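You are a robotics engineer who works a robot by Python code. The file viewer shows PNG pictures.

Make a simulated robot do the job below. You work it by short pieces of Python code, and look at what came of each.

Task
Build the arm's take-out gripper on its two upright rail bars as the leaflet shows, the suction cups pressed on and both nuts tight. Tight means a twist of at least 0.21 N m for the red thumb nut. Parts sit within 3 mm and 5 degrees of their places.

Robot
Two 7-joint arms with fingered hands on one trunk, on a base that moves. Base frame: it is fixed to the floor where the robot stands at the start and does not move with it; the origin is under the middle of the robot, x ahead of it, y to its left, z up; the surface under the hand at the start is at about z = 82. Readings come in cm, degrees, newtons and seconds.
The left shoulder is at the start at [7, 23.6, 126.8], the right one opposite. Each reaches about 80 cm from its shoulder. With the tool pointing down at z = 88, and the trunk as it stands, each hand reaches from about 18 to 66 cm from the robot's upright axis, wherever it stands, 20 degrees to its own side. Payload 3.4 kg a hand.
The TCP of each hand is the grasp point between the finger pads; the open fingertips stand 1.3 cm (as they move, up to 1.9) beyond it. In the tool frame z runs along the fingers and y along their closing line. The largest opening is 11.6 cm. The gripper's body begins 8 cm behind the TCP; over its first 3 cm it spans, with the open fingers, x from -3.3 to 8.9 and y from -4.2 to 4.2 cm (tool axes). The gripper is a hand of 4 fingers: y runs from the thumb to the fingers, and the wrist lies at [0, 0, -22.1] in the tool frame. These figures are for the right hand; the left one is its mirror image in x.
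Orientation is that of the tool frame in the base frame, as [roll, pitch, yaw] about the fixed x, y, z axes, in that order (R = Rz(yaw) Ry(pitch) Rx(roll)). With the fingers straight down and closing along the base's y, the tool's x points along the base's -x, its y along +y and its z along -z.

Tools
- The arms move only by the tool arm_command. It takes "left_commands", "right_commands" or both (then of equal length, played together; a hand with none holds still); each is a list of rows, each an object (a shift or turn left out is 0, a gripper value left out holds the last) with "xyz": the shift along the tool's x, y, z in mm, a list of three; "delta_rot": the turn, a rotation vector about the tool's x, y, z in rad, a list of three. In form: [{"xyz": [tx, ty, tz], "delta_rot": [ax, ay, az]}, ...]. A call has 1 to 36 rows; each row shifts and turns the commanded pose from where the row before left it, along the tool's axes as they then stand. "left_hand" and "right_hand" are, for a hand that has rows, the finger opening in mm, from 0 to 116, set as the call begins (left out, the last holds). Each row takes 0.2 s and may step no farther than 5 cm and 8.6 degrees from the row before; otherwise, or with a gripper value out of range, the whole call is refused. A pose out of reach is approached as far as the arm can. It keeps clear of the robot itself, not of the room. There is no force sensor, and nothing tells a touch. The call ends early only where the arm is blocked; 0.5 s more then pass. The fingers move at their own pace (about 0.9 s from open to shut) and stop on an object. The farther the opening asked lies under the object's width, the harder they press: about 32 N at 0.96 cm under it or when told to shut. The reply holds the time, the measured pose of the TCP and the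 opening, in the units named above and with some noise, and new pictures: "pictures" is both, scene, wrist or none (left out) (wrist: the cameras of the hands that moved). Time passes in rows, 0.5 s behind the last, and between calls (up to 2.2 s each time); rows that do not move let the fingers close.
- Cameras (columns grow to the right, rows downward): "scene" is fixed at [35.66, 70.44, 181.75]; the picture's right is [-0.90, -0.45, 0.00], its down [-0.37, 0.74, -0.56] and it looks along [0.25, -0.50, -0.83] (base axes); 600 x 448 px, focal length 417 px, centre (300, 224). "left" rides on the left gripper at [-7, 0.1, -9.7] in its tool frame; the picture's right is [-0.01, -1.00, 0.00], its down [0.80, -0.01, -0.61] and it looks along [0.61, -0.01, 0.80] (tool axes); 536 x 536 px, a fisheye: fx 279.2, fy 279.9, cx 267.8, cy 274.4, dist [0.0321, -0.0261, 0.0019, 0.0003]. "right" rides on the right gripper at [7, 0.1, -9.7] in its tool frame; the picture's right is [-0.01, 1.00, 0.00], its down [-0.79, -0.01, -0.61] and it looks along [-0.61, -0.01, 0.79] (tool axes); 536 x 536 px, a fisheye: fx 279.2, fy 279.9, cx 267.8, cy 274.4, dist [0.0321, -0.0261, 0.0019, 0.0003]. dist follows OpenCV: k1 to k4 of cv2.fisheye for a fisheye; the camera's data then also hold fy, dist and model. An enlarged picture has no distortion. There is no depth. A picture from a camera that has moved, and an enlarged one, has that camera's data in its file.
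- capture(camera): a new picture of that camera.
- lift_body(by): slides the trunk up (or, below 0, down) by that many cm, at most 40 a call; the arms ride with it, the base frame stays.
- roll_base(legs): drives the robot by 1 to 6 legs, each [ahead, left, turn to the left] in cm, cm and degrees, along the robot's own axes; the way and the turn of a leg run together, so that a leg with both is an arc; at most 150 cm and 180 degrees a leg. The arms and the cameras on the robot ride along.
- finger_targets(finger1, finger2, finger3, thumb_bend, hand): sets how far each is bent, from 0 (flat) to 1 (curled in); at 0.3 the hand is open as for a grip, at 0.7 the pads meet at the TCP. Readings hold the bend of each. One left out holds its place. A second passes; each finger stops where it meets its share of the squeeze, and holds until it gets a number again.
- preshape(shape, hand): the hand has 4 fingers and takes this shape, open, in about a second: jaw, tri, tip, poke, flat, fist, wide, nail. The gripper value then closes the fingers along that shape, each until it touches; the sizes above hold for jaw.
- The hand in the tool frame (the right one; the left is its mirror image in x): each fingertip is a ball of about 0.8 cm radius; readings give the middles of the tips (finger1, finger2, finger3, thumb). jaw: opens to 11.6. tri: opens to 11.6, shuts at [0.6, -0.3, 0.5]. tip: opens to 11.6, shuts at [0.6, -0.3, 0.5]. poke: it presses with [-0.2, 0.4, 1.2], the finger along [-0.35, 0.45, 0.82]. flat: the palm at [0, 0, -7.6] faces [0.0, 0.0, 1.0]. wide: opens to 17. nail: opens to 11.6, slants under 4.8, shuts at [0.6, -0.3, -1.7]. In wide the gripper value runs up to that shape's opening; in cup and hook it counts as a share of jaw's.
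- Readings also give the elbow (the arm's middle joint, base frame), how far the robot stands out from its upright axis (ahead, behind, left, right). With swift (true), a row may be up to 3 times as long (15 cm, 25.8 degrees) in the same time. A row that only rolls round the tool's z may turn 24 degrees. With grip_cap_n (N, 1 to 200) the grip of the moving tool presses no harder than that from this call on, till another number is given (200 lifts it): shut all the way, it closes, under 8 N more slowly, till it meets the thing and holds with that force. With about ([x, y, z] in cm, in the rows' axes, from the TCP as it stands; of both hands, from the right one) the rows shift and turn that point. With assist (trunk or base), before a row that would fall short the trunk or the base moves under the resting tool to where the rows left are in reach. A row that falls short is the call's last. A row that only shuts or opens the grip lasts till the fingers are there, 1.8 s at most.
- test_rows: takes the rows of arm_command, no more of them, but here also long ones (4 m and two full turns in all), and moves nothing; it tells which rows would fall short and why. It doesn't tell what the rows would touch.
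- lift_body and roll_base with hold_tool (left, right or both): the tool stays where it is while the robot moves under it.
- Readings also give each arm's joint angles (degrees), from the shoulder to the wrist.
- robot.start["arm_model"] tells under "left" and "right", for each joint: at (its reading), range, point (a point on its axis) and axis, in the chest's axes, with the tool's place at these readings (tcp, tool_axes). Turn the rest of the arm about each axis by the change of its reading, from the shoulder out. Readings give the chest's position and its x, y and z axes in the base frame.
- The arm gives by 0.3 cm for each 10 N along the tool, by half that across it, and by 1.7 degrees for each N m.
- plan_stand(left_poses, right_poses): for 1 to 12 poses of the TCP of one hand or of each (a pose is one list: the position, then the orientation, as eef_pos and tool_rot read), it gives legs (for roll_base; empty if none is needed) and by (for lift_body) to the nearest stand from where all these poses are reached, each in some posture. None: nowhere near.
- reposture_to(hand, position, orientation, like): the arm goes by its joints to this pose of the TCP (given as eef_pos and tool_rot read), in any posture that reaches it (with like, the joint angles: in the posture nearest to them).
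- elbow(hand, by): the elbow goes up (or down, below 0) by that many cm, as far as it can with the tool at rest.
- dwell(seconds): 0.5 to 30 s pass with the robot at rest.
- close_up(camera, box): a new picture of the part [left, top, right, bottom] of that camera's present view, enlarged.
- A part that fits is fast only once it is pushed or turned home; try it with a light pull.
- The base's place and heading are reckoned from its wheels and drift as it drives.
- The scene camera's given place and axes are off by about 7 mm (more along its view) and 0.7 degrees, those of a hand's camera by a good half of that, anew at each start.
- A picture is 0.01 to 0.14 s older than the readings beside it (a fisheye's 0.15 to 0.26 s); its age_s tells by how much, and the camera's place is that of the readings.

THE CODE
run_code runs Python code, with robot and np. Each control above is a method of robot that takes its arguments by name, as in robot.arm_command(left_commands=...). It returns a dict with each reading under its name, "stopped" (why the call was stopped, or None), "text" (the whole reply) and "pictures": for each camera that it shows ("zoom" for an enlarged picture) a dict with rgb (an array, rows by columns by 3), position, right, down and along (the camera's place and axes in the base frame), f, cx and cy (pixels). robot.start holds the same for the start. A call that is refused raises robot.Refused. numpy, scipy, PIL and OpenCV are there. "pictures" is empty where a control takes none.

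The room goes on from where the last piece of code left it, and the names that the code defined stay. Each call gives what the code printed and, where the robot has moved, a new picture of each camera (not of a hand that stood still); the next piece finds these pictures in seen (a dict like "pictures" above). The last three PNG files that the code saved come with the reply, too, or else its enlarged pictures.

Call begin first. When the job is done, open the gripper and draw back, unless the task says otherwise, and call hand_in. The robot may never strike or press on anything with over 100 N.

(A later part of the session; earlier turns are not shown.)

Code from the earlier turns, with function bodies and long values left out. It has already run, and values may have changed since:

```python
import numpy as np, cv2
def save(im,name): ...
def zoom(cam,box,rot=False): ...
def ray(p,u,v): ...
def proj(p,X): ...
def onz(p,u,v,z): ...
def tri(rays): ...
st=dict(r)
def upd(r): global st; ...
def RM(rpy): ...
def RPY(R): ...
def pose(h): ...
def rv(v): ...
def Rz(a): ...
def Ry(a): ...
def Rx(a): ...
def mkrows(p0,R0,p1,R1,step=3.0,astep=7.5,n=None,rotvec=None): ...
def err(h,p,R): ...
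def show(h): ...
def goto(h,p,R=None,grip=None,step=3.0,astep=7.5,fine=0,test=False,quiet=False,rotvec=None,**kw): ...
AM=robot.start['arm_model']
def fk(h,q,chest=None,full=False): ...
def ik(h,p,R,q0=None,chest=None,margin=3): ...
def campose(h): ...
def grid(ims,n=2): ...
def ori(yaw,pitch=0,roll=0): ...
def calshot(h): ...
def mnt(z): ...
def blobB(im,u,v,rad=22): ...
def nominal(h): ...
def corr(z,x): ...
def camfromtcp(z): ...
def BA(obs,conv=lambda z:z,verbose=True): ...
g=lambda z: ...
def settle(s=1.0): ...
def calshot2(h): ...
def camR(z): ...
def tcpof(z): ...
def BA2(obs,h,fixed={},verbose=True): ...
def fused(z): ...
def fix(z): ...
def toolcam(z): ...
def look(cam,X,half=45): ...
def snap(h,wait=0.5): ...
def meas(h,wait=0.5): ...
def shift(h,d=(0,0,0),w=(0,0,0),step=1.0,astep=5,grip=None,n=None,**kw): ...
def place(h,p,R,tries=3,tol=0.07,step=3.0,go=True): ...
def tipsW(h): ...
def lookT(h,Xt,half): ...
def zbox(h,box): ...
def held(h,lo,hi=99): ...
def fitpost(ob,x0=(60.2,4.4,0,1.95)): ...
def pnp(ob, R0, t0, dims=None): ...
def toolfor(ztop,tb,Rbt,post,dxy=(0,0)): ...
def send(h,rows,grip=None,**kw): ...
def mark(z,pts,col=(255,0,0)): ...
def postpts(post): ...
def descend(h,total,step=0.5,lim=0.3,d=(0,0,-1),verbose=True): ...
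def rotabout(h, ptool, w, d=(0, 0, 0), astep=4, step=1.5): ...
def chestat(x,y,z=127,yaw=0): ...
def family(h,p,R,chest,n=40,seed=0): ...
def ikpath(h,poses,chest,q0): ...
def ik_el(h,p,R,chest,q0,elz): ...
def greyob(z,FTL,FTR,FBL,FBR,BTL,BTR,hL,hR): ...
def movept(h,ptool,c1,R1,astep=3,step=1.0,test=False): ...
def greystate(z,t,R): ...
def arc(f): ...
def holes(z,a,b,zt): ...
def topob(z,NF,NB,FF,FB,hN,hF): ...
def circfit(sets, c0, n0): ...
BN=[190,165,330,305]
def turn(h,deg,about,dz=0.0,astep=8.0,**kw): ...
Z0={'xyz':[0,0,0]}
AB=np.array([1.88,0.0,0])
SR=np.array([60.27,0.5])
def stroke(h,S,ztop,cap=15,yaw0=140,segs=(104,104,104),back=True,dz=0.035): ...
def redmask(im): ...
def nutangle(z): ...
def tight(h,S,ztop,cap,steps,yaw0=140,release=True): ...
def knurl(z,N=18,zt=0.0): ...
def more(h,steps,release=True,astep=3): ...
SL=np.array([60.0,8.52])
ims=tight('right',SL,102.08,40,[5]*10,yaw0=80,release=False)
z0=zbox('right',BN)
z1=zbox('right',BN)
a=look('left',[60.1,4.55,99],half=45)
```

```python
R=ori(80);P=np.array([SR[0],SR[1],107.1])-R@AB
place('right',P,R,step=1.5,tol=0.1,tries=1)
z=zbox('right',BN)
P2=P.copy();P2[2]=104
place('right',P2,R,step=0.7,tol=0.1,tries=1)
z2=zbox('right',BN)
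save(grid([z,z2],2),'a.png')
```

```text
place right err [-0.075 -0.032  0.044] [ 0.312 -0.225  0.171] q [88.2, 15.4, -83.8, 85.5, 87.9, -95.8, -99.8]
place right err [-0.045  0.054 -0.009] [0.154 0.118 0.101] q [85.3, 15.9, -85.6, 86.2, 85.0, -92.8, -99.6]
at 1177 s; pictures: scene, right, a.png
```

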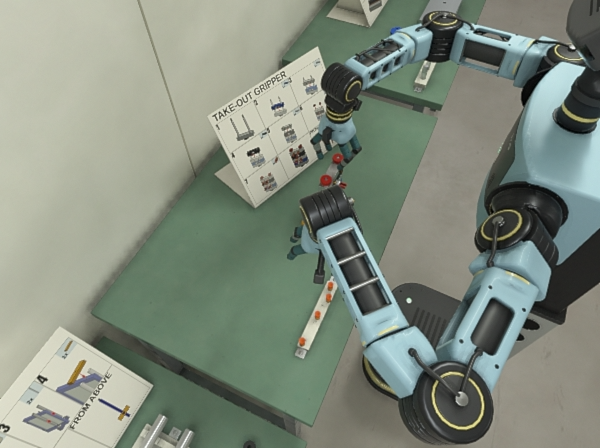

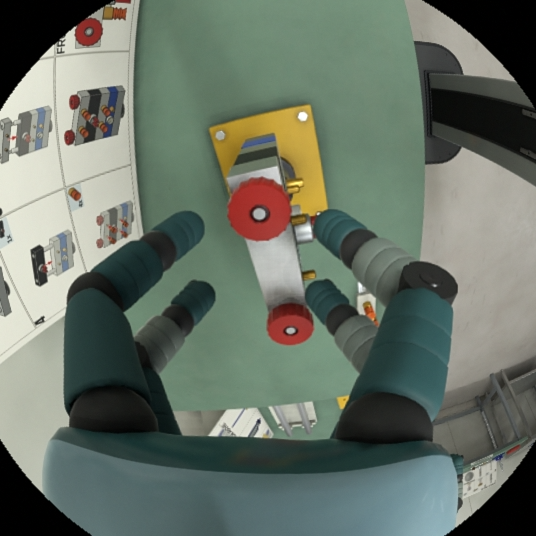

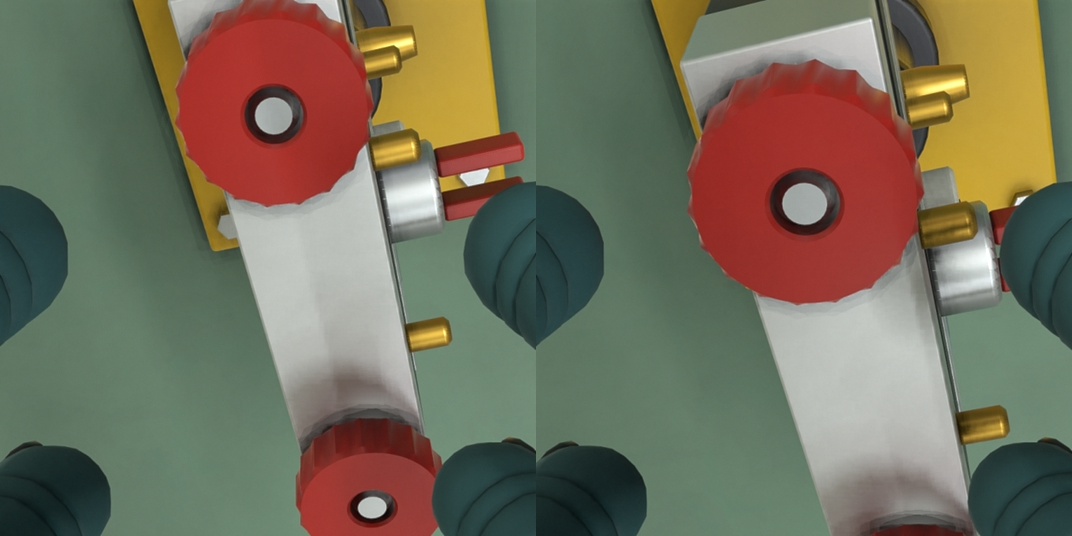

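```python
ims=tight('right',SR,102.08,40,[5]*6,yaw0=80,release=False)
save(grid(ims,4),'a.png')
```

```text
place right err [ 0.094 -0.026 -0.074] [ 0.228  0.006 -0.395] q [83.5, 15.7, -86.6, 85.9, 83.4, -91.2, -100.3]
open [  6.404   0.015  13.991 -99.605]
shut [  6.444   0.015  13.81  -99.746] [[1.88, 1.92, 0.42], [-1.92, 0.68, 0.37], [-1.97, -0.2, 0.13], [1.86, -1.89, 0.33]]
cmd 5 phase in hand 1.8 amp 0.016 room 13.9 lag 0.30 q7 -95.5 [1.88, 1.92, 0.42] [1.86, -1.89, 0.33]
cmd 10 phase in hand -2.4 amp 0.016 room 13.2 lag 0.41 q7 -91.1 [1.92, 1.89, 0.4] [1.75, -1.9, 0.32]
cmd 15 phase in hand -6.2 amp 0.016 room 12.3 lag 0.70 q7 -86.7 [1.92, 1.89, 0.4] [1.75, -1.9, 0.32]
cmd 20 phase in hand -6.3 amp 0.016 room 7.2 lag 0.47 q7 -81.9 [1.92, 1.89, 0.4] [1.75, -1.9, 0.32]
cmd 25 phase in hand -9.3 amp 0.016 room 5.4 lag 0.72 q7 -77.7 [1.92, 1.89, 0.4] [1.75, -1.9, 0.32]
cmd 30 phase in hand -9.0 amp 0.016 room 19.8 lag 0.43 q7 -72.4 [1.88, 1.95, 0.27] [1.75, -1.9, 0.32]
at 1195 s; pictures: scene, right
```

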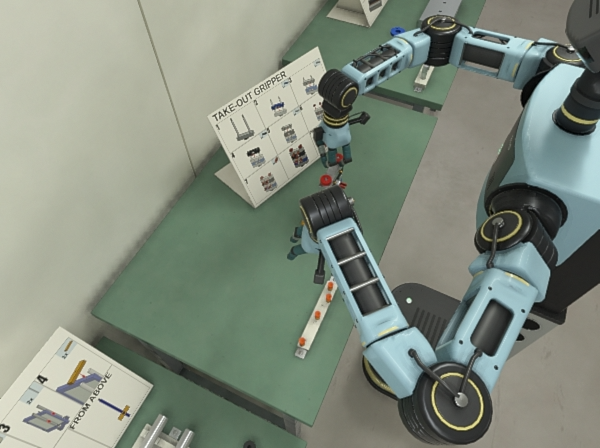

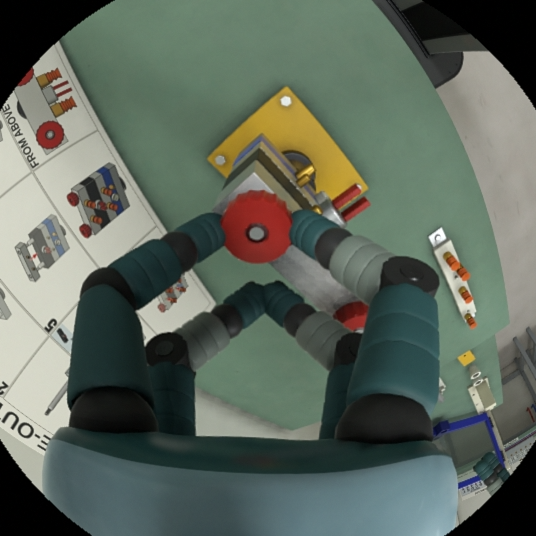

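```python
def yawavg(h,n=4):
    return np.mean([RPY(snap(h,0)['R'])[2] for i in range(n)])
ims=more('right',[5]*4,release=False)
y1=yawavg('right')
print('loaded',y1)
save(grid(ims,5),'a.png')
```

```text
start [  -9.      0.02   19.83 -129.18]
cmd 5 phase in hand 8.8 amp 0.016 room 17.3 lag 0.31 q7 -68.0 [1.88, 1.95, 0.27] [1.75, -1.9, 0.32]
cmd 10 phase in hand 9.3 amp 0.016 room 11.7 lag 0.13 q7 -62.9 [1.88, 1.95, 0.27] [1.75, -1.9, 0.32]
cmd 15 phase in hand 8.0 amp 0.016 room 8.2 lag 0.46 q7 -58.6 [1.88, 1.95, 0.27] [1.75, -1.9, 0.32]
cmd 20 phase in hand 1.5 amp 0.017 room 9.0 lag -0.32 q7 -52.9 [1.87, 1.74, 0.32] [1.98, -1.89, 0.26]
loaded -149.49825902295416
at 1201 s; pictures: scene, right
```

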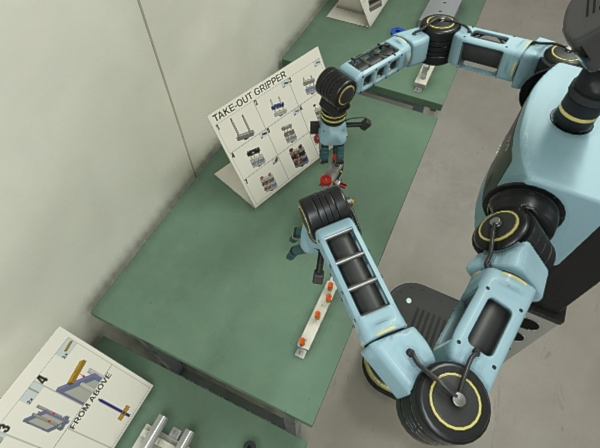

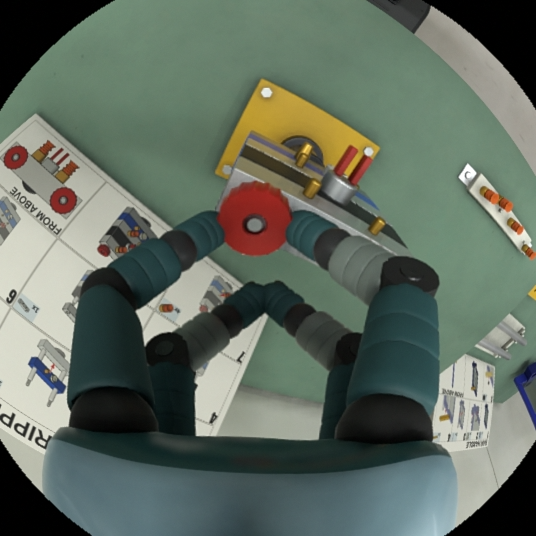

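```python
send('right',[Z0]*4,grip=44);settle(0.5)
shift('right',[0,0,6],step=0.7);settle(0.5);show('right')
zs=robot.close_up(camera='scene',box=[285,265,365,365])['pictures']['zoom']
zr=snap('right',0)
za=zbox('right',[100,270,230,400]);zb=zbox('right',[0,130,130,260])
save(grid([zs,za,zb],3),'a.png')
```

```text
right [61.84, 1.52, 108.19] [-180.0, 0.1, -149.5] w 4.41 q [88.6, 16.1, -82.1, 83.9, 87.7, -97.1, -52.6] elb [47.29, -25.37, 126.6] chest [13.47, 3.06, 126.87]
at 1206 s; pictures: scene, right, a.png
```

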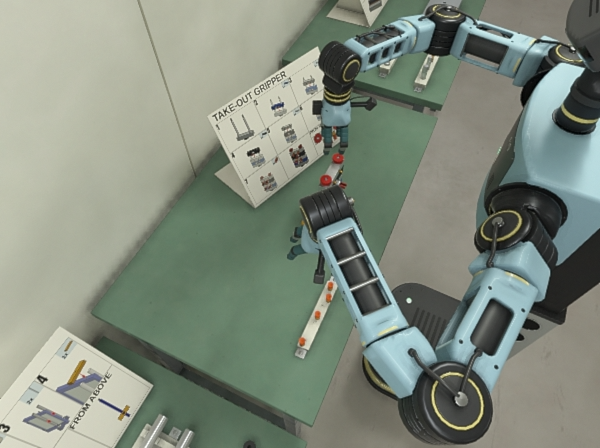

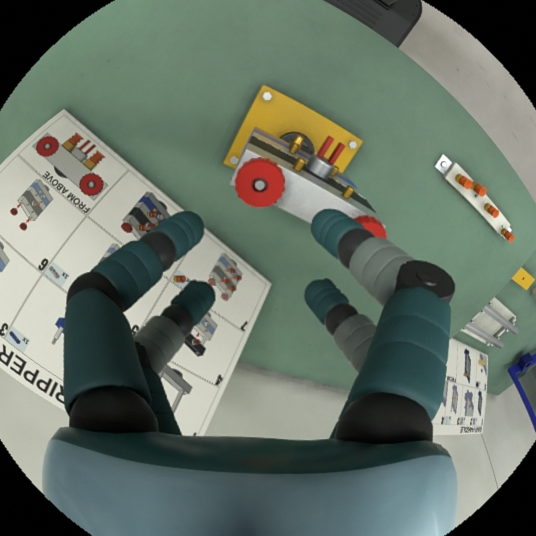

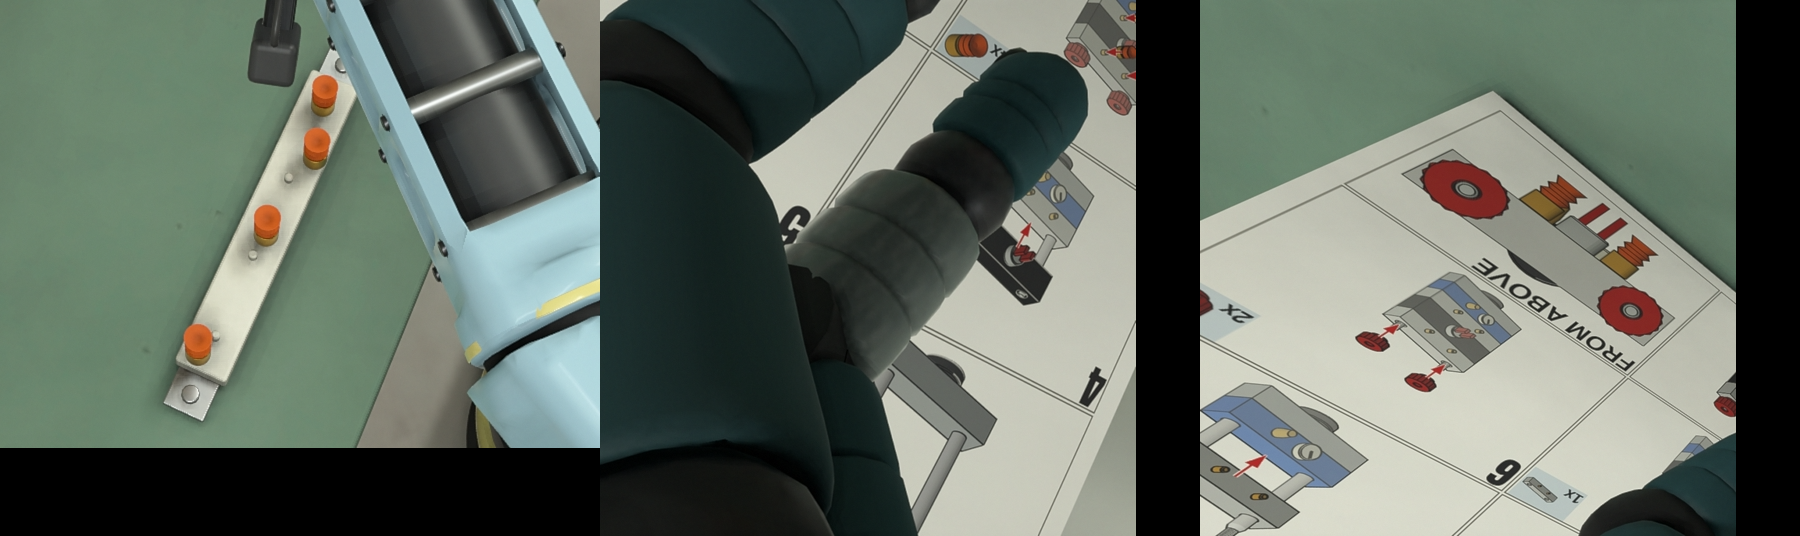

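```python
def fam2(h,p,R,chest,n=30,seed=0):
    rng=np.random.default_rng(seed);rg=np.array(AM[h]['range'],float);out=[]
    for i in range(n):
        q,e=ik(h,p,R,rng.uniform(rg[:,0],rg[:,1]),chest,margin=0.5)
        if e<0.1: out.append((fk(h,q,chest,True)[2][3],q))
    out.sort(key=lambda a:(a[1][5]>0,a[0][2]))
    for k in (False,True):
        o=[a for a in out if (a[1][5]>0)==k]
        for el,q in (o if len(o)<=4 else [o[0],o[len(o)//3],o[2*len(o)//3],o[-1]]): print('  ',np.round(el),np.round(q))
for ch in [(3,3,127),(3,-8,127),(3,-8,117)]:
    print('chest',ch)
    print(' level');fam2('left',np.array([56,4.5,97]),ori(2,90,0),chestat(*ch))
    print(' cup1');fam2('left',np.array([48,26.6,85.7]),ori(0),chestat(*ch))
    print(' cup4');fam2('left',np.array([48,42.6,85.7]),ori(0),chestat(*ch))
```

```text
chest (3, 3, 127)
 level
   [  7.  17. 102.] [ -13.  -19.  -25.   90. -120.  -26. -171.]
   [  7.  17. 102.] [ -13.  -19.  -25.   90. -120.  -26. -171.]
   [  6.  15. 102.] [ -15.  -22.  -22.   90. -129.  -22. -166.]
   [ 27.  32. 107.] [  41.   17.  -93.   90.  -50.  -83. -165.]
   [ 16.  29. 100.] [ 11.   9. -57.  90. 103.  58.   2.]
   [  6.  15. 102.] [-15. -22. -22.  90.  51.  22.  14.]
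   [ 31.  31. 110.] [  52.   15. -106.   90.  140.   90.   22.]
   [ 33.  30. 112.] [  60.   13. -115.   90.  149.   94.   28.]
 cup1
   [ 18.  28. 101.] [  12.    3.   -2.   96.    3. -108.   92.]
   [ 32.  42. 129.] [ 101.   38. -141.   96.   96.  -45.  142.]
   [ 19.  32. 102.] [  14.   14.  -11.   96. -163.  107.  -77.]
   [ 22.  42. 108.] [  27.   38.  -40.   96. -134.   94.  -55.]
   [ 26.  46. 117.] [  56.   51.  -81.   96. -113.   75.  -43.]
   [ 32.  42. 129.] [ 100.   38. -141.   96.  -84.   45.  -38.]
 cup4
   [ 19.  36. 103.] [  14.   18.   11.   87.   15. -105.   78.]
   [ 29.  19. 110.] [ 46. -22.  67.  87. -50. -90.  34.]
   [ 26.  49. 128.] [ 100.   59. -140.   87.   99.  -49.  113.]
   [ 37.  26. 131.] [ 103.   -4.  146.   87. -116.  -38.   27.]
   [ 19.  36. 103.] [  14.   19.   10.   87. -163.  105. -101.]
   [ 20.  50. 118.] [  42.   65.  -62.   87. -108.   73.  -69.]
   [ 26.  48. 129.] [ 103.   56. -146.   87.  -77.   46.  -68.]
   [ 37.  26. 131.] [ 103.   -4.  146.   87.   64.   38. -153.]
chest (3, -8, 127)
 level
   [  4.  10. 101.] [ -18.  -11.  -13.  103. -112.  -12. -171.]
   [  4.   7. 102.] [ -19.  -18.   -9.  103. -140.   -7. -150.]
   [  4.   6. 102.] [ -20.  -21.   -7.  103. -163.   -6. -128.]
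   [ 26.  30. 110.] [  44.   38.  -96.  103.  -50.  -80. -158.]
   [  5.  12. 100.] [-17.  -6. -16. 103.  77.  16.   3.]
   [  4.   5. 102.] [-20. -21.  -6. 103.   9.   6.  59.]
   [ 31.  28. 115.] [  63.   33. -119.  103.  142.   90.   32.]
   [ 32.  27. 116.] [  67.   31. -124.  103.  146.   92.   36.]
 cup1
   [ 18.  22. 102.] [  13.   13.    8.   92.   12. -107.   83.]
   [ 25.   7. 106.] [ 31. -22.  46.  92. -37. -98.  47.]
   [ 28.  36. 128.] [ 101.   53. -142.   92.   98.  -47.  123.]
   [ 36.  11. 131.] [ 104.  -14.  146.   92. -109.  -38.   28.]
   [ 18.  24. 102.] [  12.   17.    4.   92. -163.  106.  -94.]
   [ 18.  34. 109.] [  18.   45.  -24.   92. -132.   92.  -72.]
   [ 23.  39. 121.] [  66.   63.  -94.   92. -102.   66.  -58.]
   [ 36.  11. 131.] [ 104.  -14.  146.   92.   71.   38. -152.]
 cup4
   [ 21.  29. 106.] [ 21.  28.  17.  70.  19. -99.  66.]
   [ 37.  18. 122.] [ 83.   0. 118.  70. -93. -61.  19.]
   [ 36.  23. 128.] [  98.   13.  143.   70. -125.  -45.   26.]
   [ 36.  24. 129.] [  99.   16.  146.   70. -131.  -42.   29.]
   [ 21.  29. 106.] [  21.   27.   19.   70. -163.   99. -116.]
   [ 34.  16. 114.] [  61.   -4.   87.   70.  117.   81. -157.]
   [ 22.  40. 123.] [  74.   68. -105.   70.  -85.   60.  -89.]
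   [ 36.  24. 129.] [  99.   16.  146.   70.   49.   42. -151.]
chest (3, -8, 117)
 level
   [ 5. 11. 90.] [-16.  -8. -19. 121. -54. -23. 128.]
   [18. 30. 95.] [ 18.  37. -56. 121. -51. -65. 171.]
   [ 26.  33. 103.] [  50.   44.  -90.  121.  -40.  -82. -171.]
   [ 28.  32. 106.] [  60.   44. -100.  121.  -36.  -86. -166.]
   [12. 24. 91.] [ -0.  21. -37. 121. 123.  48. -22.]
   [ 4.  5. 93.] [-20. -22. -13. 121. 149.  13. -86.]
   [ 32.  30. 112.] [  81.   37. -122.  121.  154.   94.   27.]
   [ 33.  30. 113.] [  85.   35. -126.  121.  157.   95.   30.]
 cup1
   [20. 32. 97.] [  20.   37.   -7.  102.   41. -114.  104.]
   [ 23.  39. 121.] [-65. 117.  43. 102.  97. -64. 123.]
   [ 24.  38. 123.] [ 121.   59. -146.  102.  101.  -59.  122.]
   [ 34.  10. 129.] [ 121.  -16.  146.  102. -121.  -44.   33.]
   [20. 32. 97.] [  20.   37.   -7.  102. -139.  114.  -76.]
   [ 21.  40. 110.] [  52.   67.  -60.  102. -105.   87.  -59.]
   [ 24.  38. 122.] [-61. 120.  36. 102. -80.  61. -58.]
   [ 34.  10. 129.] [ 121.  -16.  146.  102.   59.   44. -146.]
 cup4
   [21. 33. 98.] [  23.   37.   13.   80.   29. -113.   73.]
   [ 20.  41. 119.] [ 113.   73. -137.   80.  102.  -67.   93.]
   [ 35.  22. 126.] [ 113.    9.  137.   80. -132.  -50.   27.]
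   [ 33.  25. 128.] [ 120.   16.  146.   80. -149.  -45.   36.]
   [22. 31. 98.] [  25.   32.   17.   80. -158.  114. -112.]
   [ 18.  42. 114.] [ 64.  77. -75.  80. -94.  79. -87.]
   [ 24.  37. 126.] [-49. 129.   1.  80. -45.  49. -99.]
   [ 29.  32. 129.] [ -51.  146.  -16.   81.  -11.   41. -118.]
at 1206 s; pictures: none, as the robot has not moved
```

```python
goto('right',[62,0,111],ori(20,15),step=1.5)
r=upd(robot.roll_base(legs=[[-7,0,0]]));print(st['robot x, y, heading'],st['chest position'])
show('left');show('right')
ch=(np.array(st['chest position']),np.array(st['chest axes']).T)
print('over cups');fam2('left',np.array([49.5,26,100]),ori(90),ch,n=40)
for roll in (90,-90):
    print('level',roll,ori(2,90,roll)[:,0]);fam2('left',np.array([54,4.5,97]),ori(2,90,roll),ch,n=40)
```

```text
goto right err [0.07 0.01 0.13] [-0.136  0.376  0.1  ] q [89.6, 26.8, -80.0, 102.3, 78.9, -90.8, -35.2] w 4.41
[6.22, 2.56, 0.4] [6.72, 3.02, 126.77]
left [43.26, 31.3, 108.87] [179.8, -14.4, -72.2] w 11.47 q [43.9, 88.5, -36.0, 129.6, -78.3, 84.5, 58.6] elb [16.08, 53.81, 126.87] chest [6.72, 3.02, 126.77]
right [55.07, -0.03, 110.71] [179.9, 15.0, -160.0] w 4.41 q [89.6, 26.6, -80.0, 102.2, 79.0, -91.0, -35.4] elb [39.16, -30.33, 127.01] chest [6.72, 3.02, 126.77]
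over cups
   [ 28.  44. 111.] [  36.   43.  -33.  114.   59. -114. -136.]
   [ 28.  44. 111.] [  36.   43.  -33.  114.   59. -114. -136.]
   [ 28.  48. 117.] [  54.   55.  -56.  114.   72. -101. -129.]
   [ 28.  44. 111.] [  36.   42.  -33.  114. -121.  114.   44.]
   [ 30.  47. 133.] [-64. 127.  51. 114. -82.  68.  54.]
   [ 31.  44. 138.] [ 130.   43. -146.  114.  -71.   56.   51.]
   [ 31.  41. 142.] [-44. 146.  24. 114. -61.  47.  46.]
level 90 [-0.035  0.999 -0.   ]
   [14. 28. 99.] [ -2.   9. -54.  99. -86. -57.  89.]
   [ 24.  33. 102.] [ 21.  19. -79.  99. -66. -78.  95.]
   [ 33.  32. 108.] [  48.   17. -107.   99.  -44.  -97.  108.]
   [ 39.  20. 122.] [  84.  -11. -146.   99.    8. -111.  148.]
   [ 16.  30. 100.] [  4.  12. -60.  99.  99.  62. -90.]
   [ 20.  32. 101.] [ 13.  16. -70.  99. 107.  71. -88.]
   [  4.  15. 104.] [-27. -22. -25.  99.  40.  23. -69.]
   [ 39.  27. 116.] [  71.    4. -132.   99.  163.  110.  -51.]
level -90 [ 0.035 -0.999 -0.   ]
   [12. 26. 99.] [ -7.   4. -48.  99. -92. -50. -91.]
   [  7.  21. 101.] [ -19.   -9.  -35.   99. -111.  -34.  -87.]
   [  4.  15. 104.] [ -27.  -22.  -25.   99. -140.  -23.  -69.]
   [ 30.  33. 106.] [ 39.  19. -98.  99. -52. -91. -78.]
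   [13. 28. 99.] [ -4.   7. -52.  99.  92.  54.  89.]
   [  7.  21. 101.] [-18.  -8. -36.  99.  70.  35.  93.]
   [  4.  15. 104.] [-27. -22. -25.  99.  40.  23. 111.]
   [ 28.  33. 105.] [ 35.  19. -93.  99. 124.  88. 100.]
at 1209 s; pictures: scene, right, left
```

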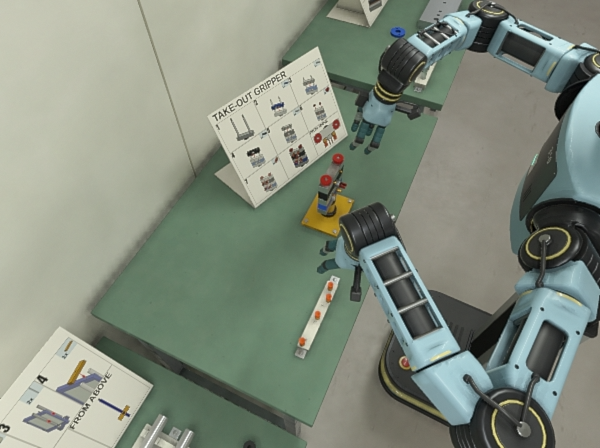

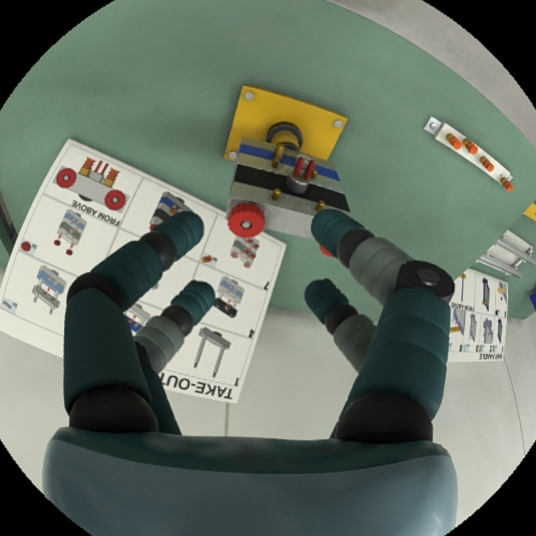

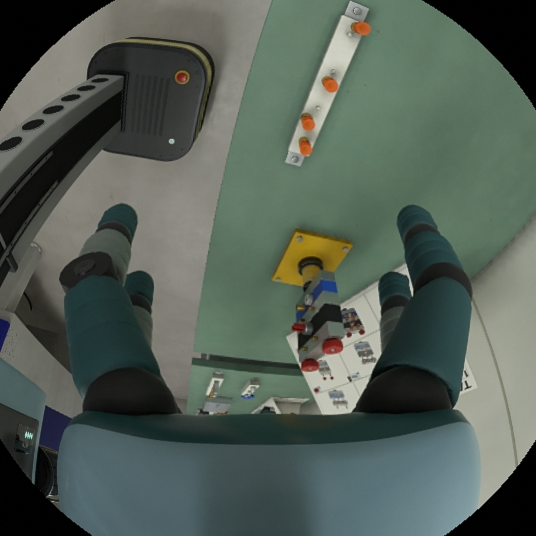

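```python
upd(robot.preshape(shape='tip',hand='left'))
goto('left',[45,38,107],ori(100),grip=40,step=2)
q,e=ik('left',np.array([45,38,107.]),ori(100),q0=[70,60,-75,114,80,-92,-125]);print(q,e)
r=upd(robot.reposture_to(hand='left',position=[45,38,107],orientation=[float(x) for x in RPY(ori(100))],like=[float(x) for x in q]))
print(r['text'][:300]);show('left')
```

```text
goto left err [-0.07 -0.07 -0.2 ] [ 0.197  0.035 -0.1  ] q [45.3, 81.2, -37.7, 120.5, -91.5, 99.8, 46.1] w 3.94
[  74.493   83.243  -69.298  119.942   91.05   -95.512 -133.799] 0.0004716564464798703
time_s: 1216.5
left_eef_pos: [45.0, 37.96, 106.92]
left_tool_rot: [-179.9, -0.1, -79.9]
left_grip_width: 3.97
left_shape: tip
left_bend: [0.56, 0.56, 0.57, 0.56]
left_fingertips: [[-1.91, 2.93, 0.5], [1.92, 2.84, 0.48], [1.92, -2.79, 0.57], [-1.81, -2.83, 0.45]]
left_joint angles: [49.8, 82.4, -46.0
left [45.0, 37.96, 106.92] [-179.9, -0.1, -79.9] w 3.97 q [49.8, 82.4, -46.0, 120.9, 87.7, -95.8, -133.7] elb [18.69, 53.25, 126.16] chest [6.52, 2.96, 128.32]
at 1216 s; pictures: scene, left
```

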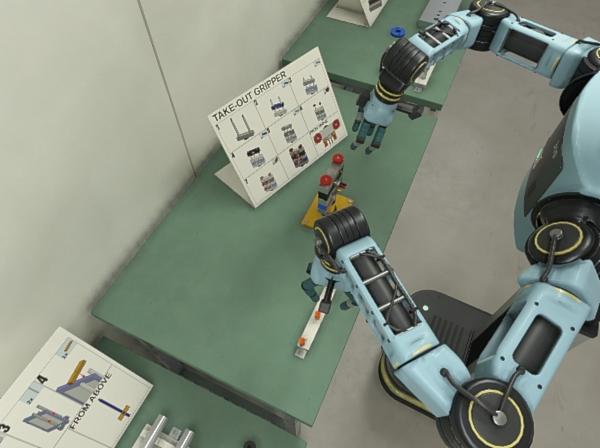

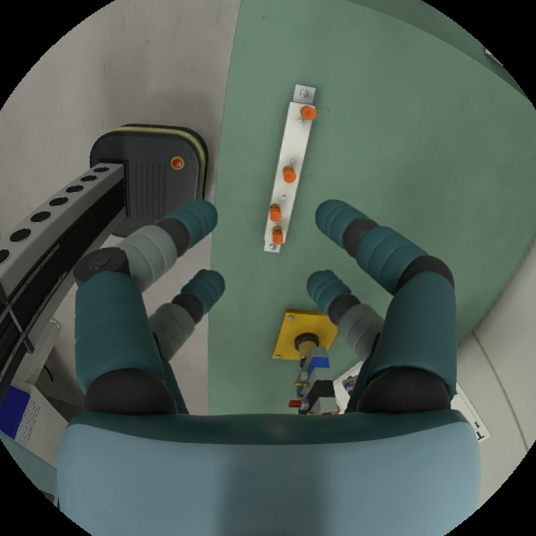

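```python
goto('left',[47,30,98],ori(180,-30),step=2)
goto('left',[47,28.5,90.5],ori(180,-55),step=1.0,astep=4)
settle(0.6)
cA=look('left',[49.6,26.6,84.5],half=45);cB=look('left',[48.8,29.75,84.5],half=45)
show('left')
save(grid([cA,cB],2),'a.png')
```

```text
goto left err [0.1  0.1  0.02] [ 0.087 -0.3   -0.05 ] q [30.8, 83.6, -54.8, 140.5, 40.5, -64.7, -24.7] w 3.97
goto left err [-0.07  0.03 -0.08] [-0.114  0.2   -0.064] q [11.1, 74.7, -66.7, 133.0, -25.7, -57.4, 7.7] w 3.97
left [47.11, 28.5, 90.56] [-179.7, -55.2, -0.1] w 3.97 q [11.1, 74.7, -66.6, 133.0, -25.6, -57.3, 7.7] elb [16.29, 52.31, 117.79] chest [6.56, 2.95, 127.07]
at 1222 s; pictures: scene, left, a.png
```

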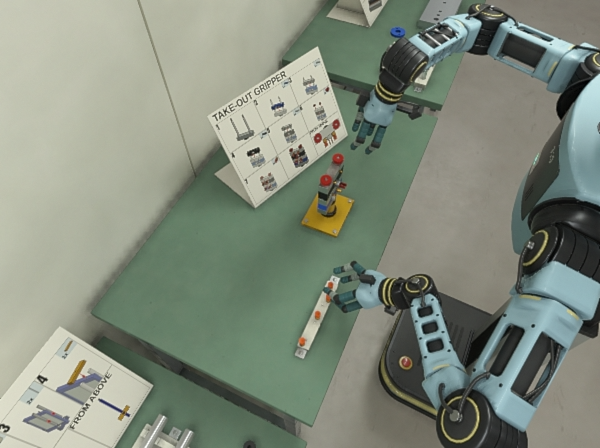

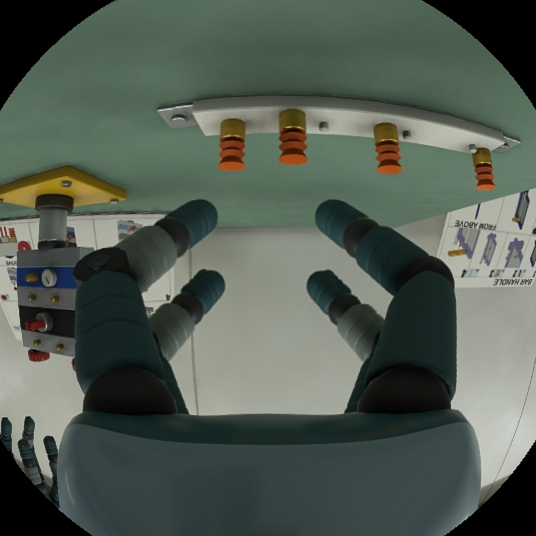

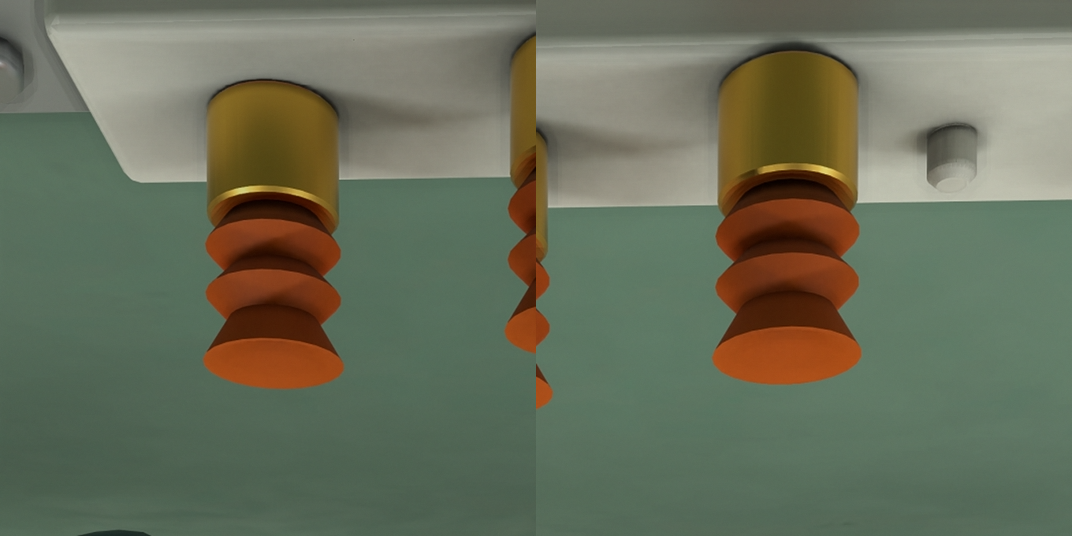

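```python
cC=look('left',[49.3,35,84.5],half=45);cD=look('left',[49.7,42.6,84.5],half=45)
goto('left',[47,27,95],ori(180,-25),step=1.5,astep=5)
ABL=np.array([-1.9,0,0])
R=ori(100);P=np.array([49.6,26.6,90.5])-R@ABL
goto('left',P+[0,0,3],R,step=1.5)
place('left',P,R,step=1,tries=1,tol=0.15)
dA=look('left',[49.6,26.6,84.8],half=45);dB=look('left',[48.8,29.75,84.8],half=45)
save(grid([dA,dB,cC,cD],2),'a.png')
```

```text
goto left err [ 0.04 -0.02 -0.25] [-0.  -0.3  0.1] q [31.9, 72.5, -56.2, 136.4, 40.9, -73.6, -26.3] w 3.97
goto left err [ 0.22  -0.091  0.19 ] [-0.034  0.197  0.5  ] q [51.0, 52.7, -64.6, 109.2, 66.1, -90.6, -119.4] w 3.97
place left err [ 0.023  0.02  -0.101] [-0.047  0.078 -0.25 ] q [48.8, 51.4, -66.1, 106.6, 63.6, -87.5, -119.6]
at 1230 s; pictures: scene, left, a.png
```

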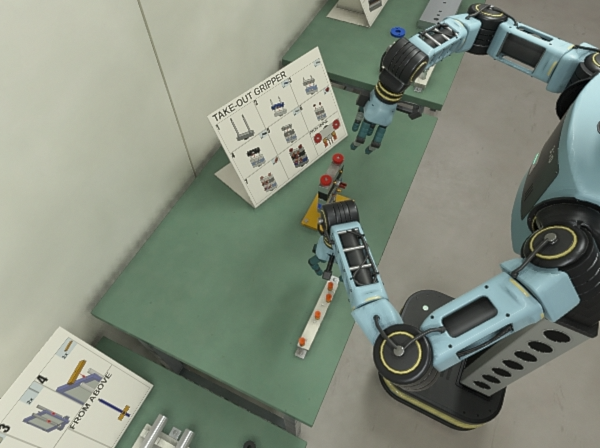

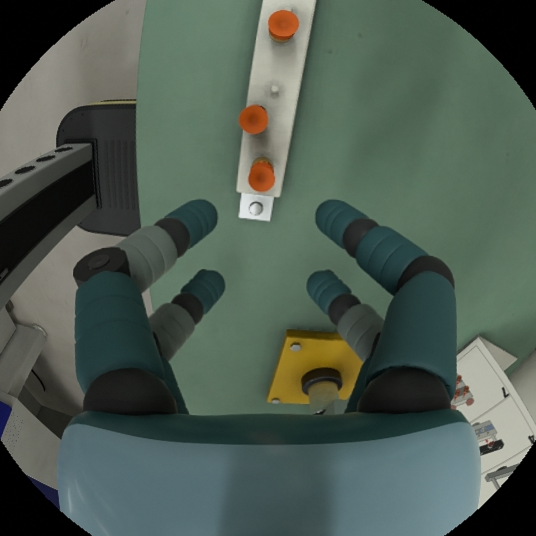

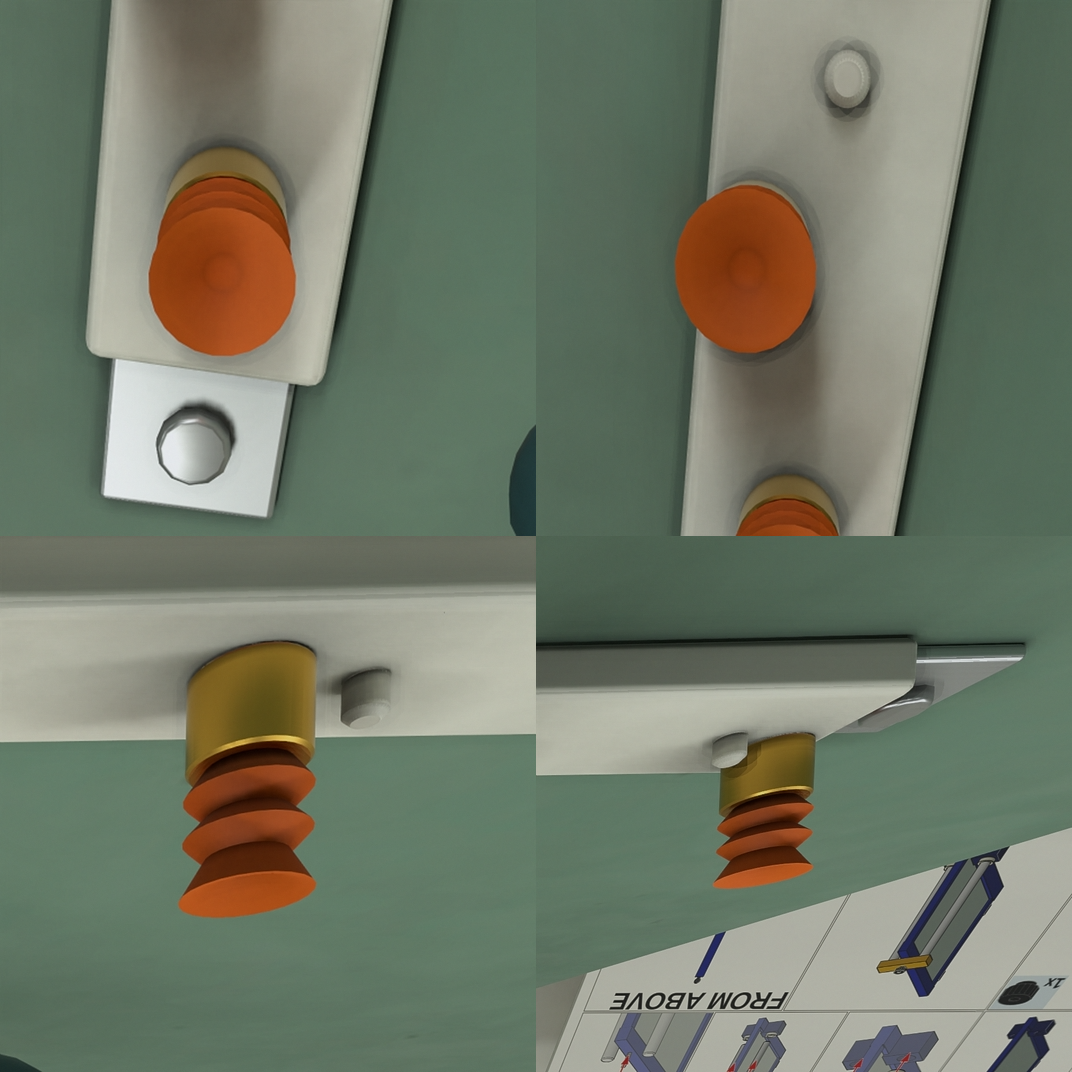

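```python
t1,e1=tri([ray(cA,274,363),ray(dA,222.5,281)]);t2,e2=tri([ray(cB,251,355),ray(dB,210,269)])
print(t1,e1,t2,e2)
def onaxis(z,uv,c):
    o,d=ray(z,*uv);X,e=tri([(o,d),(np.array(c),np.array([0,0,1.]))]);return X[2],2*e[0]
for nm,z,c,pts in [('1',cA,t1,[(204,361),(344,366),(207,113),(340,115),(207,212),(339,219),(205,243),(341,252),(206,292),(341,300),(224,320),(322,322)]),('2',cB,t2,[(177,357),(325,352),(183,90),(322,85),(180,232),(323,230),(179,288),(323,281)])]:
    for uv in pts: print(nm,uv,np.round(onaxis(z,uv,c),2))
print(onz(dA,149,281,t1[2]),onz(dA,296,281,t1[2]))
print(onz(cC,248,359,t1[2]),onz(cD,227,340,t1[2]))
# near edge of socket foot
for z,c,uv in [(cA,t1,(273,80)),(cB,t2,(252,51)),(cA,t1,(273,188)),(cB,t2,(252,166))]:
    o,d=ray(z,*uv);hd=d[:2]/np.linalg.norm(d[:2]);s=((c[:2]-o[:2])@hd-0.65)/np.linalg.norm(d[:2]);print(o+d*s)
```

```text
[49.213 26.682 85.695] [0.043, 0.043] [48.228 29.851 85.686] [0.037, 0.037]
1 (204, 361) [85.71  0.69]
1 (344, 366) [85.69  0.79]
1 (207, 113) [83.14  0.65]
1 (340, 115) [83.06  0.75]
1 (207, 212) [84.16  0.65]
1 (339, 219) [84.15  0.74]
1 (205, 243) [84.48  0.68]
1 (341, 252) [84.49  0.76]
1 (206, 292) [84.99  0.67]
1 (341, 300) [84.99  0.75]
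1 (224, 320) [85.26  0.48]
1 (322, 322) [85.23  0.55]
2 (177, 357) [85.69  0.7 ]
2 (325, 352) [85.69  0.77]
2 (183, 90) [83.08  0.65]
2 (322, 85) [83.11  0.72]
2 (180, 232) [84.46  0.68]
2 (323, 230) [84.51  0.74]
2 (179, 288) [85.01  0.69]
2 (323, 281) [85.    0.74]
[48.484 26.502 85.695] [49.942 26.772 85.695]
[48.717 35.255 85.695] [49.054 42.887 85.695]
[48.574 26.806 83.097]
[47.578 29.816 83.114]
[48.573 26.802 84.166]
[47.577 29.822 84.174]
at 1230 s; pictures: none, as the robot has not moved
```

```python
CUPS=[np.array([49.21,26.70]),np.array([48.23,29.87]),np.array([48.72,35.25]),np.array([49.05,42.9])]
BL=[222,168,312,258]
def orange(z):
    h=cv2.cvtColor(z['rgb'],cv2.COLOR_RGB2HSV).astype(int)
    return (h[...,0]<=14)&(h[...,0]>=3)&(h[...,1]>140)&(h[...,2]>35)
R=ori(100);c=CUPS[0]
send('left',[Z0]*3,grip=26)
place('left',np.r_[c,87.6]-R@ABL,R,step=0.7,tries=2,tol=0.08)
z1=zbox('left',BL)
print(st['left_fingertips'])
im1=mark(z1,[np.r_[c,85.7],np.r_[c,83.1]]+[z1['P']+z1['R']@np.array(t) for t in st['left_fingertips']],(255,255,255))
place('left',np.r_[c,85.6]-R@ABL,R,step=0.4,tries=2,tol=0.08)
z2=zbox('left',BL)
im2=mark(z2,[np.r_[c,85.7],np.r_[c,83.1]]+[z2['P']+z2['R']@np.array(t) for t in st['left_fingertips']],(255,255,255))
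z3=zbox('left',[177,130,357,310])
im3=mark(z3,[np.r_[c,85.7],np.r_[c,83.1]]+[z3['P']+z3['R']@np.array(t) for t in st['left_fingertips']],(255,255,255))
save(grid([im1,im2,im3],3),'a.png')
```

```text
place left err [-0.05  -0.002  0.062] [-0.055  0.235  0.09 ] q [46.2, 50.7, -67.7, 104.4, 60.9, -83.8, -120.5]
[[-1.9, 2.06, 0.32], [1.93, 2.08, 0.54], [1.87, -2.06, 0.44], [-1.95, -2.06, 0.52]]
place left err [ 0.024 -0.02   0.002] [ 0.072  0.005 -0.25 ] q [44.8, 49.5, -68.7, 101.8, 59.4, -81.4, -120.7]
at 1240 s; pictures: scene, left, a.png
```

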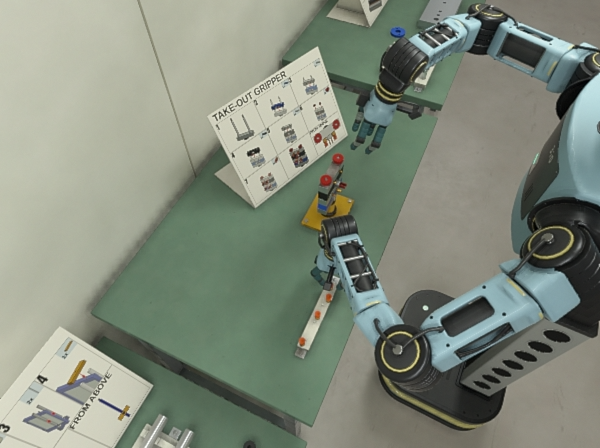

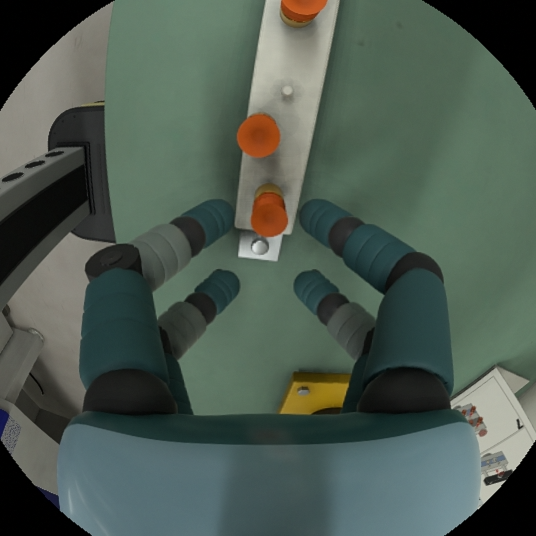

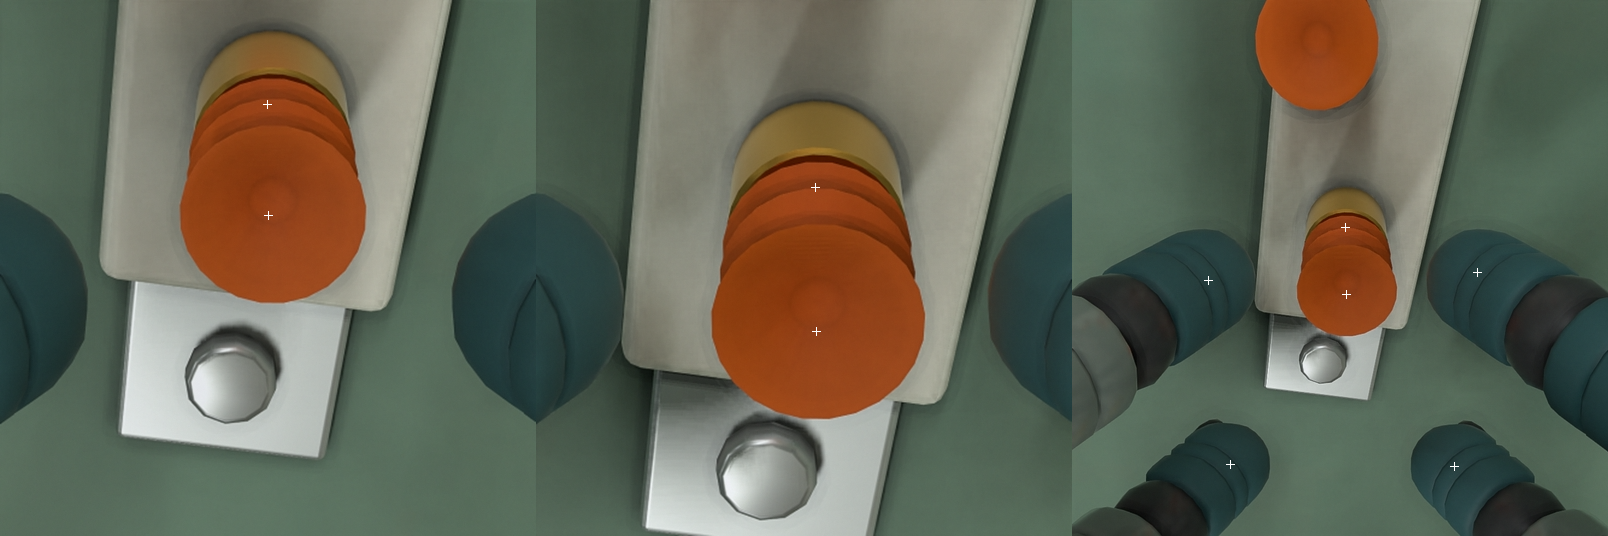

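```python
P,R=pose('left')
shift('left',R@np.array([-0.06,-0.08,0]))
send('left',[Z0]*3,grip=18);settle(0.5)
z1=zbox('left',BL);print(st['left_fingertips'])
send('left',[Z0],grip=0,grip_cap_n=6);settle(2.5)
z2=zbox('left',BL);print(st['left_fingertips'],st['left_grip_width'])
send('left',[Z0],grip=0,grip_cap_n=20);settle(1.5)
z3=zbox('left',BL);print(st['left_fingertips'],st['left_grip_width'])
save(grid([z1,z2,z3],3),'a.png')
```

```text
[[-1.83, 1.7, 0.49], [1.94, 1.62, 0.39], [1.87, -1.72, 0.39], [-1.91, -1.65, 0.45]]
[[-1.86, 1.18, 0.32], [1.89, 0.62, 0.39], [1.9, -0.56, 0.39], [-1.9, -1.39, 0.45]] 0.92
[[-1.86, 1.18, 0.32], [1.88, 0.54, 0.32], [1.9, -0.5, 0.3], [-1.84, -1.28, 0.28]] 1.01
at 1248 s; pictures: scene, left, a.png
```

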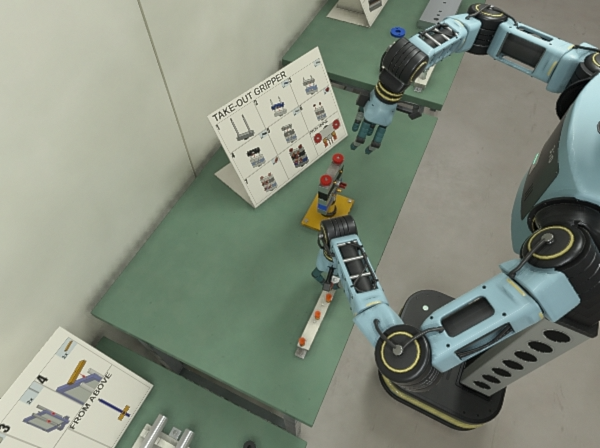

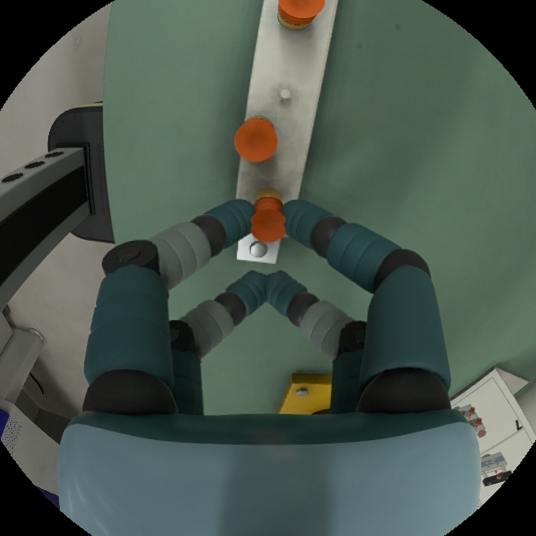

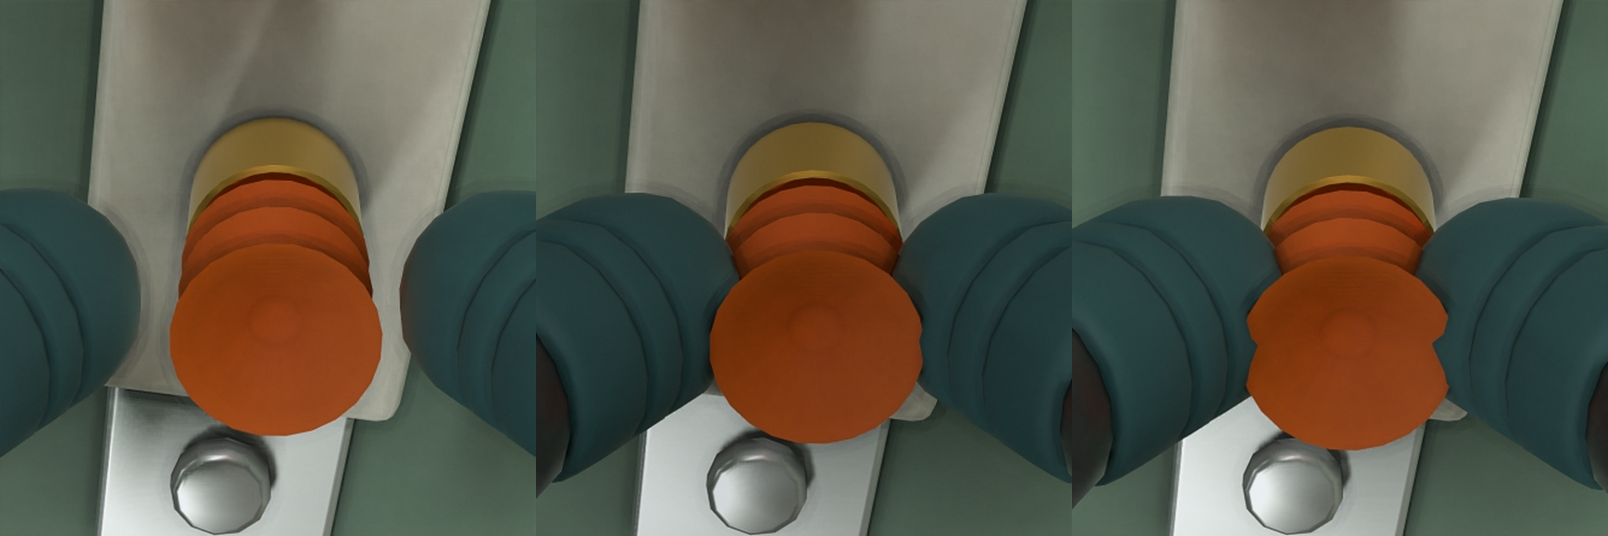

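```python
shift('left',[0,0,1.0],step=0.2);settle(0.5)
z4=zbox('left',BL);print(st['left_fingertips'])
shift('left',[0,0,5],step=0.8);settle(0.5)
z5=zbox('left',BL);print(st['left_fingertips'])
zs=look('scene',tipsW('left')[[0,3]].mean(0),half=38)
save(grid([z4,z5,zs],3),'a.png')
```

```text
[[-1.86, 1.18, 0.32], [1.88, 0.54, 0.32], [1.9, -0.5, 0.3], [-1.84, -1.28, 0.28]]
[[-1.86, 1.13, 0.32], [1.88, 0.54, 0.32], [1.9, -0.5, 0.3], [-1.84, -1.28, 0.28]]
at 1252 s; pictures: scene, left, a.png
```

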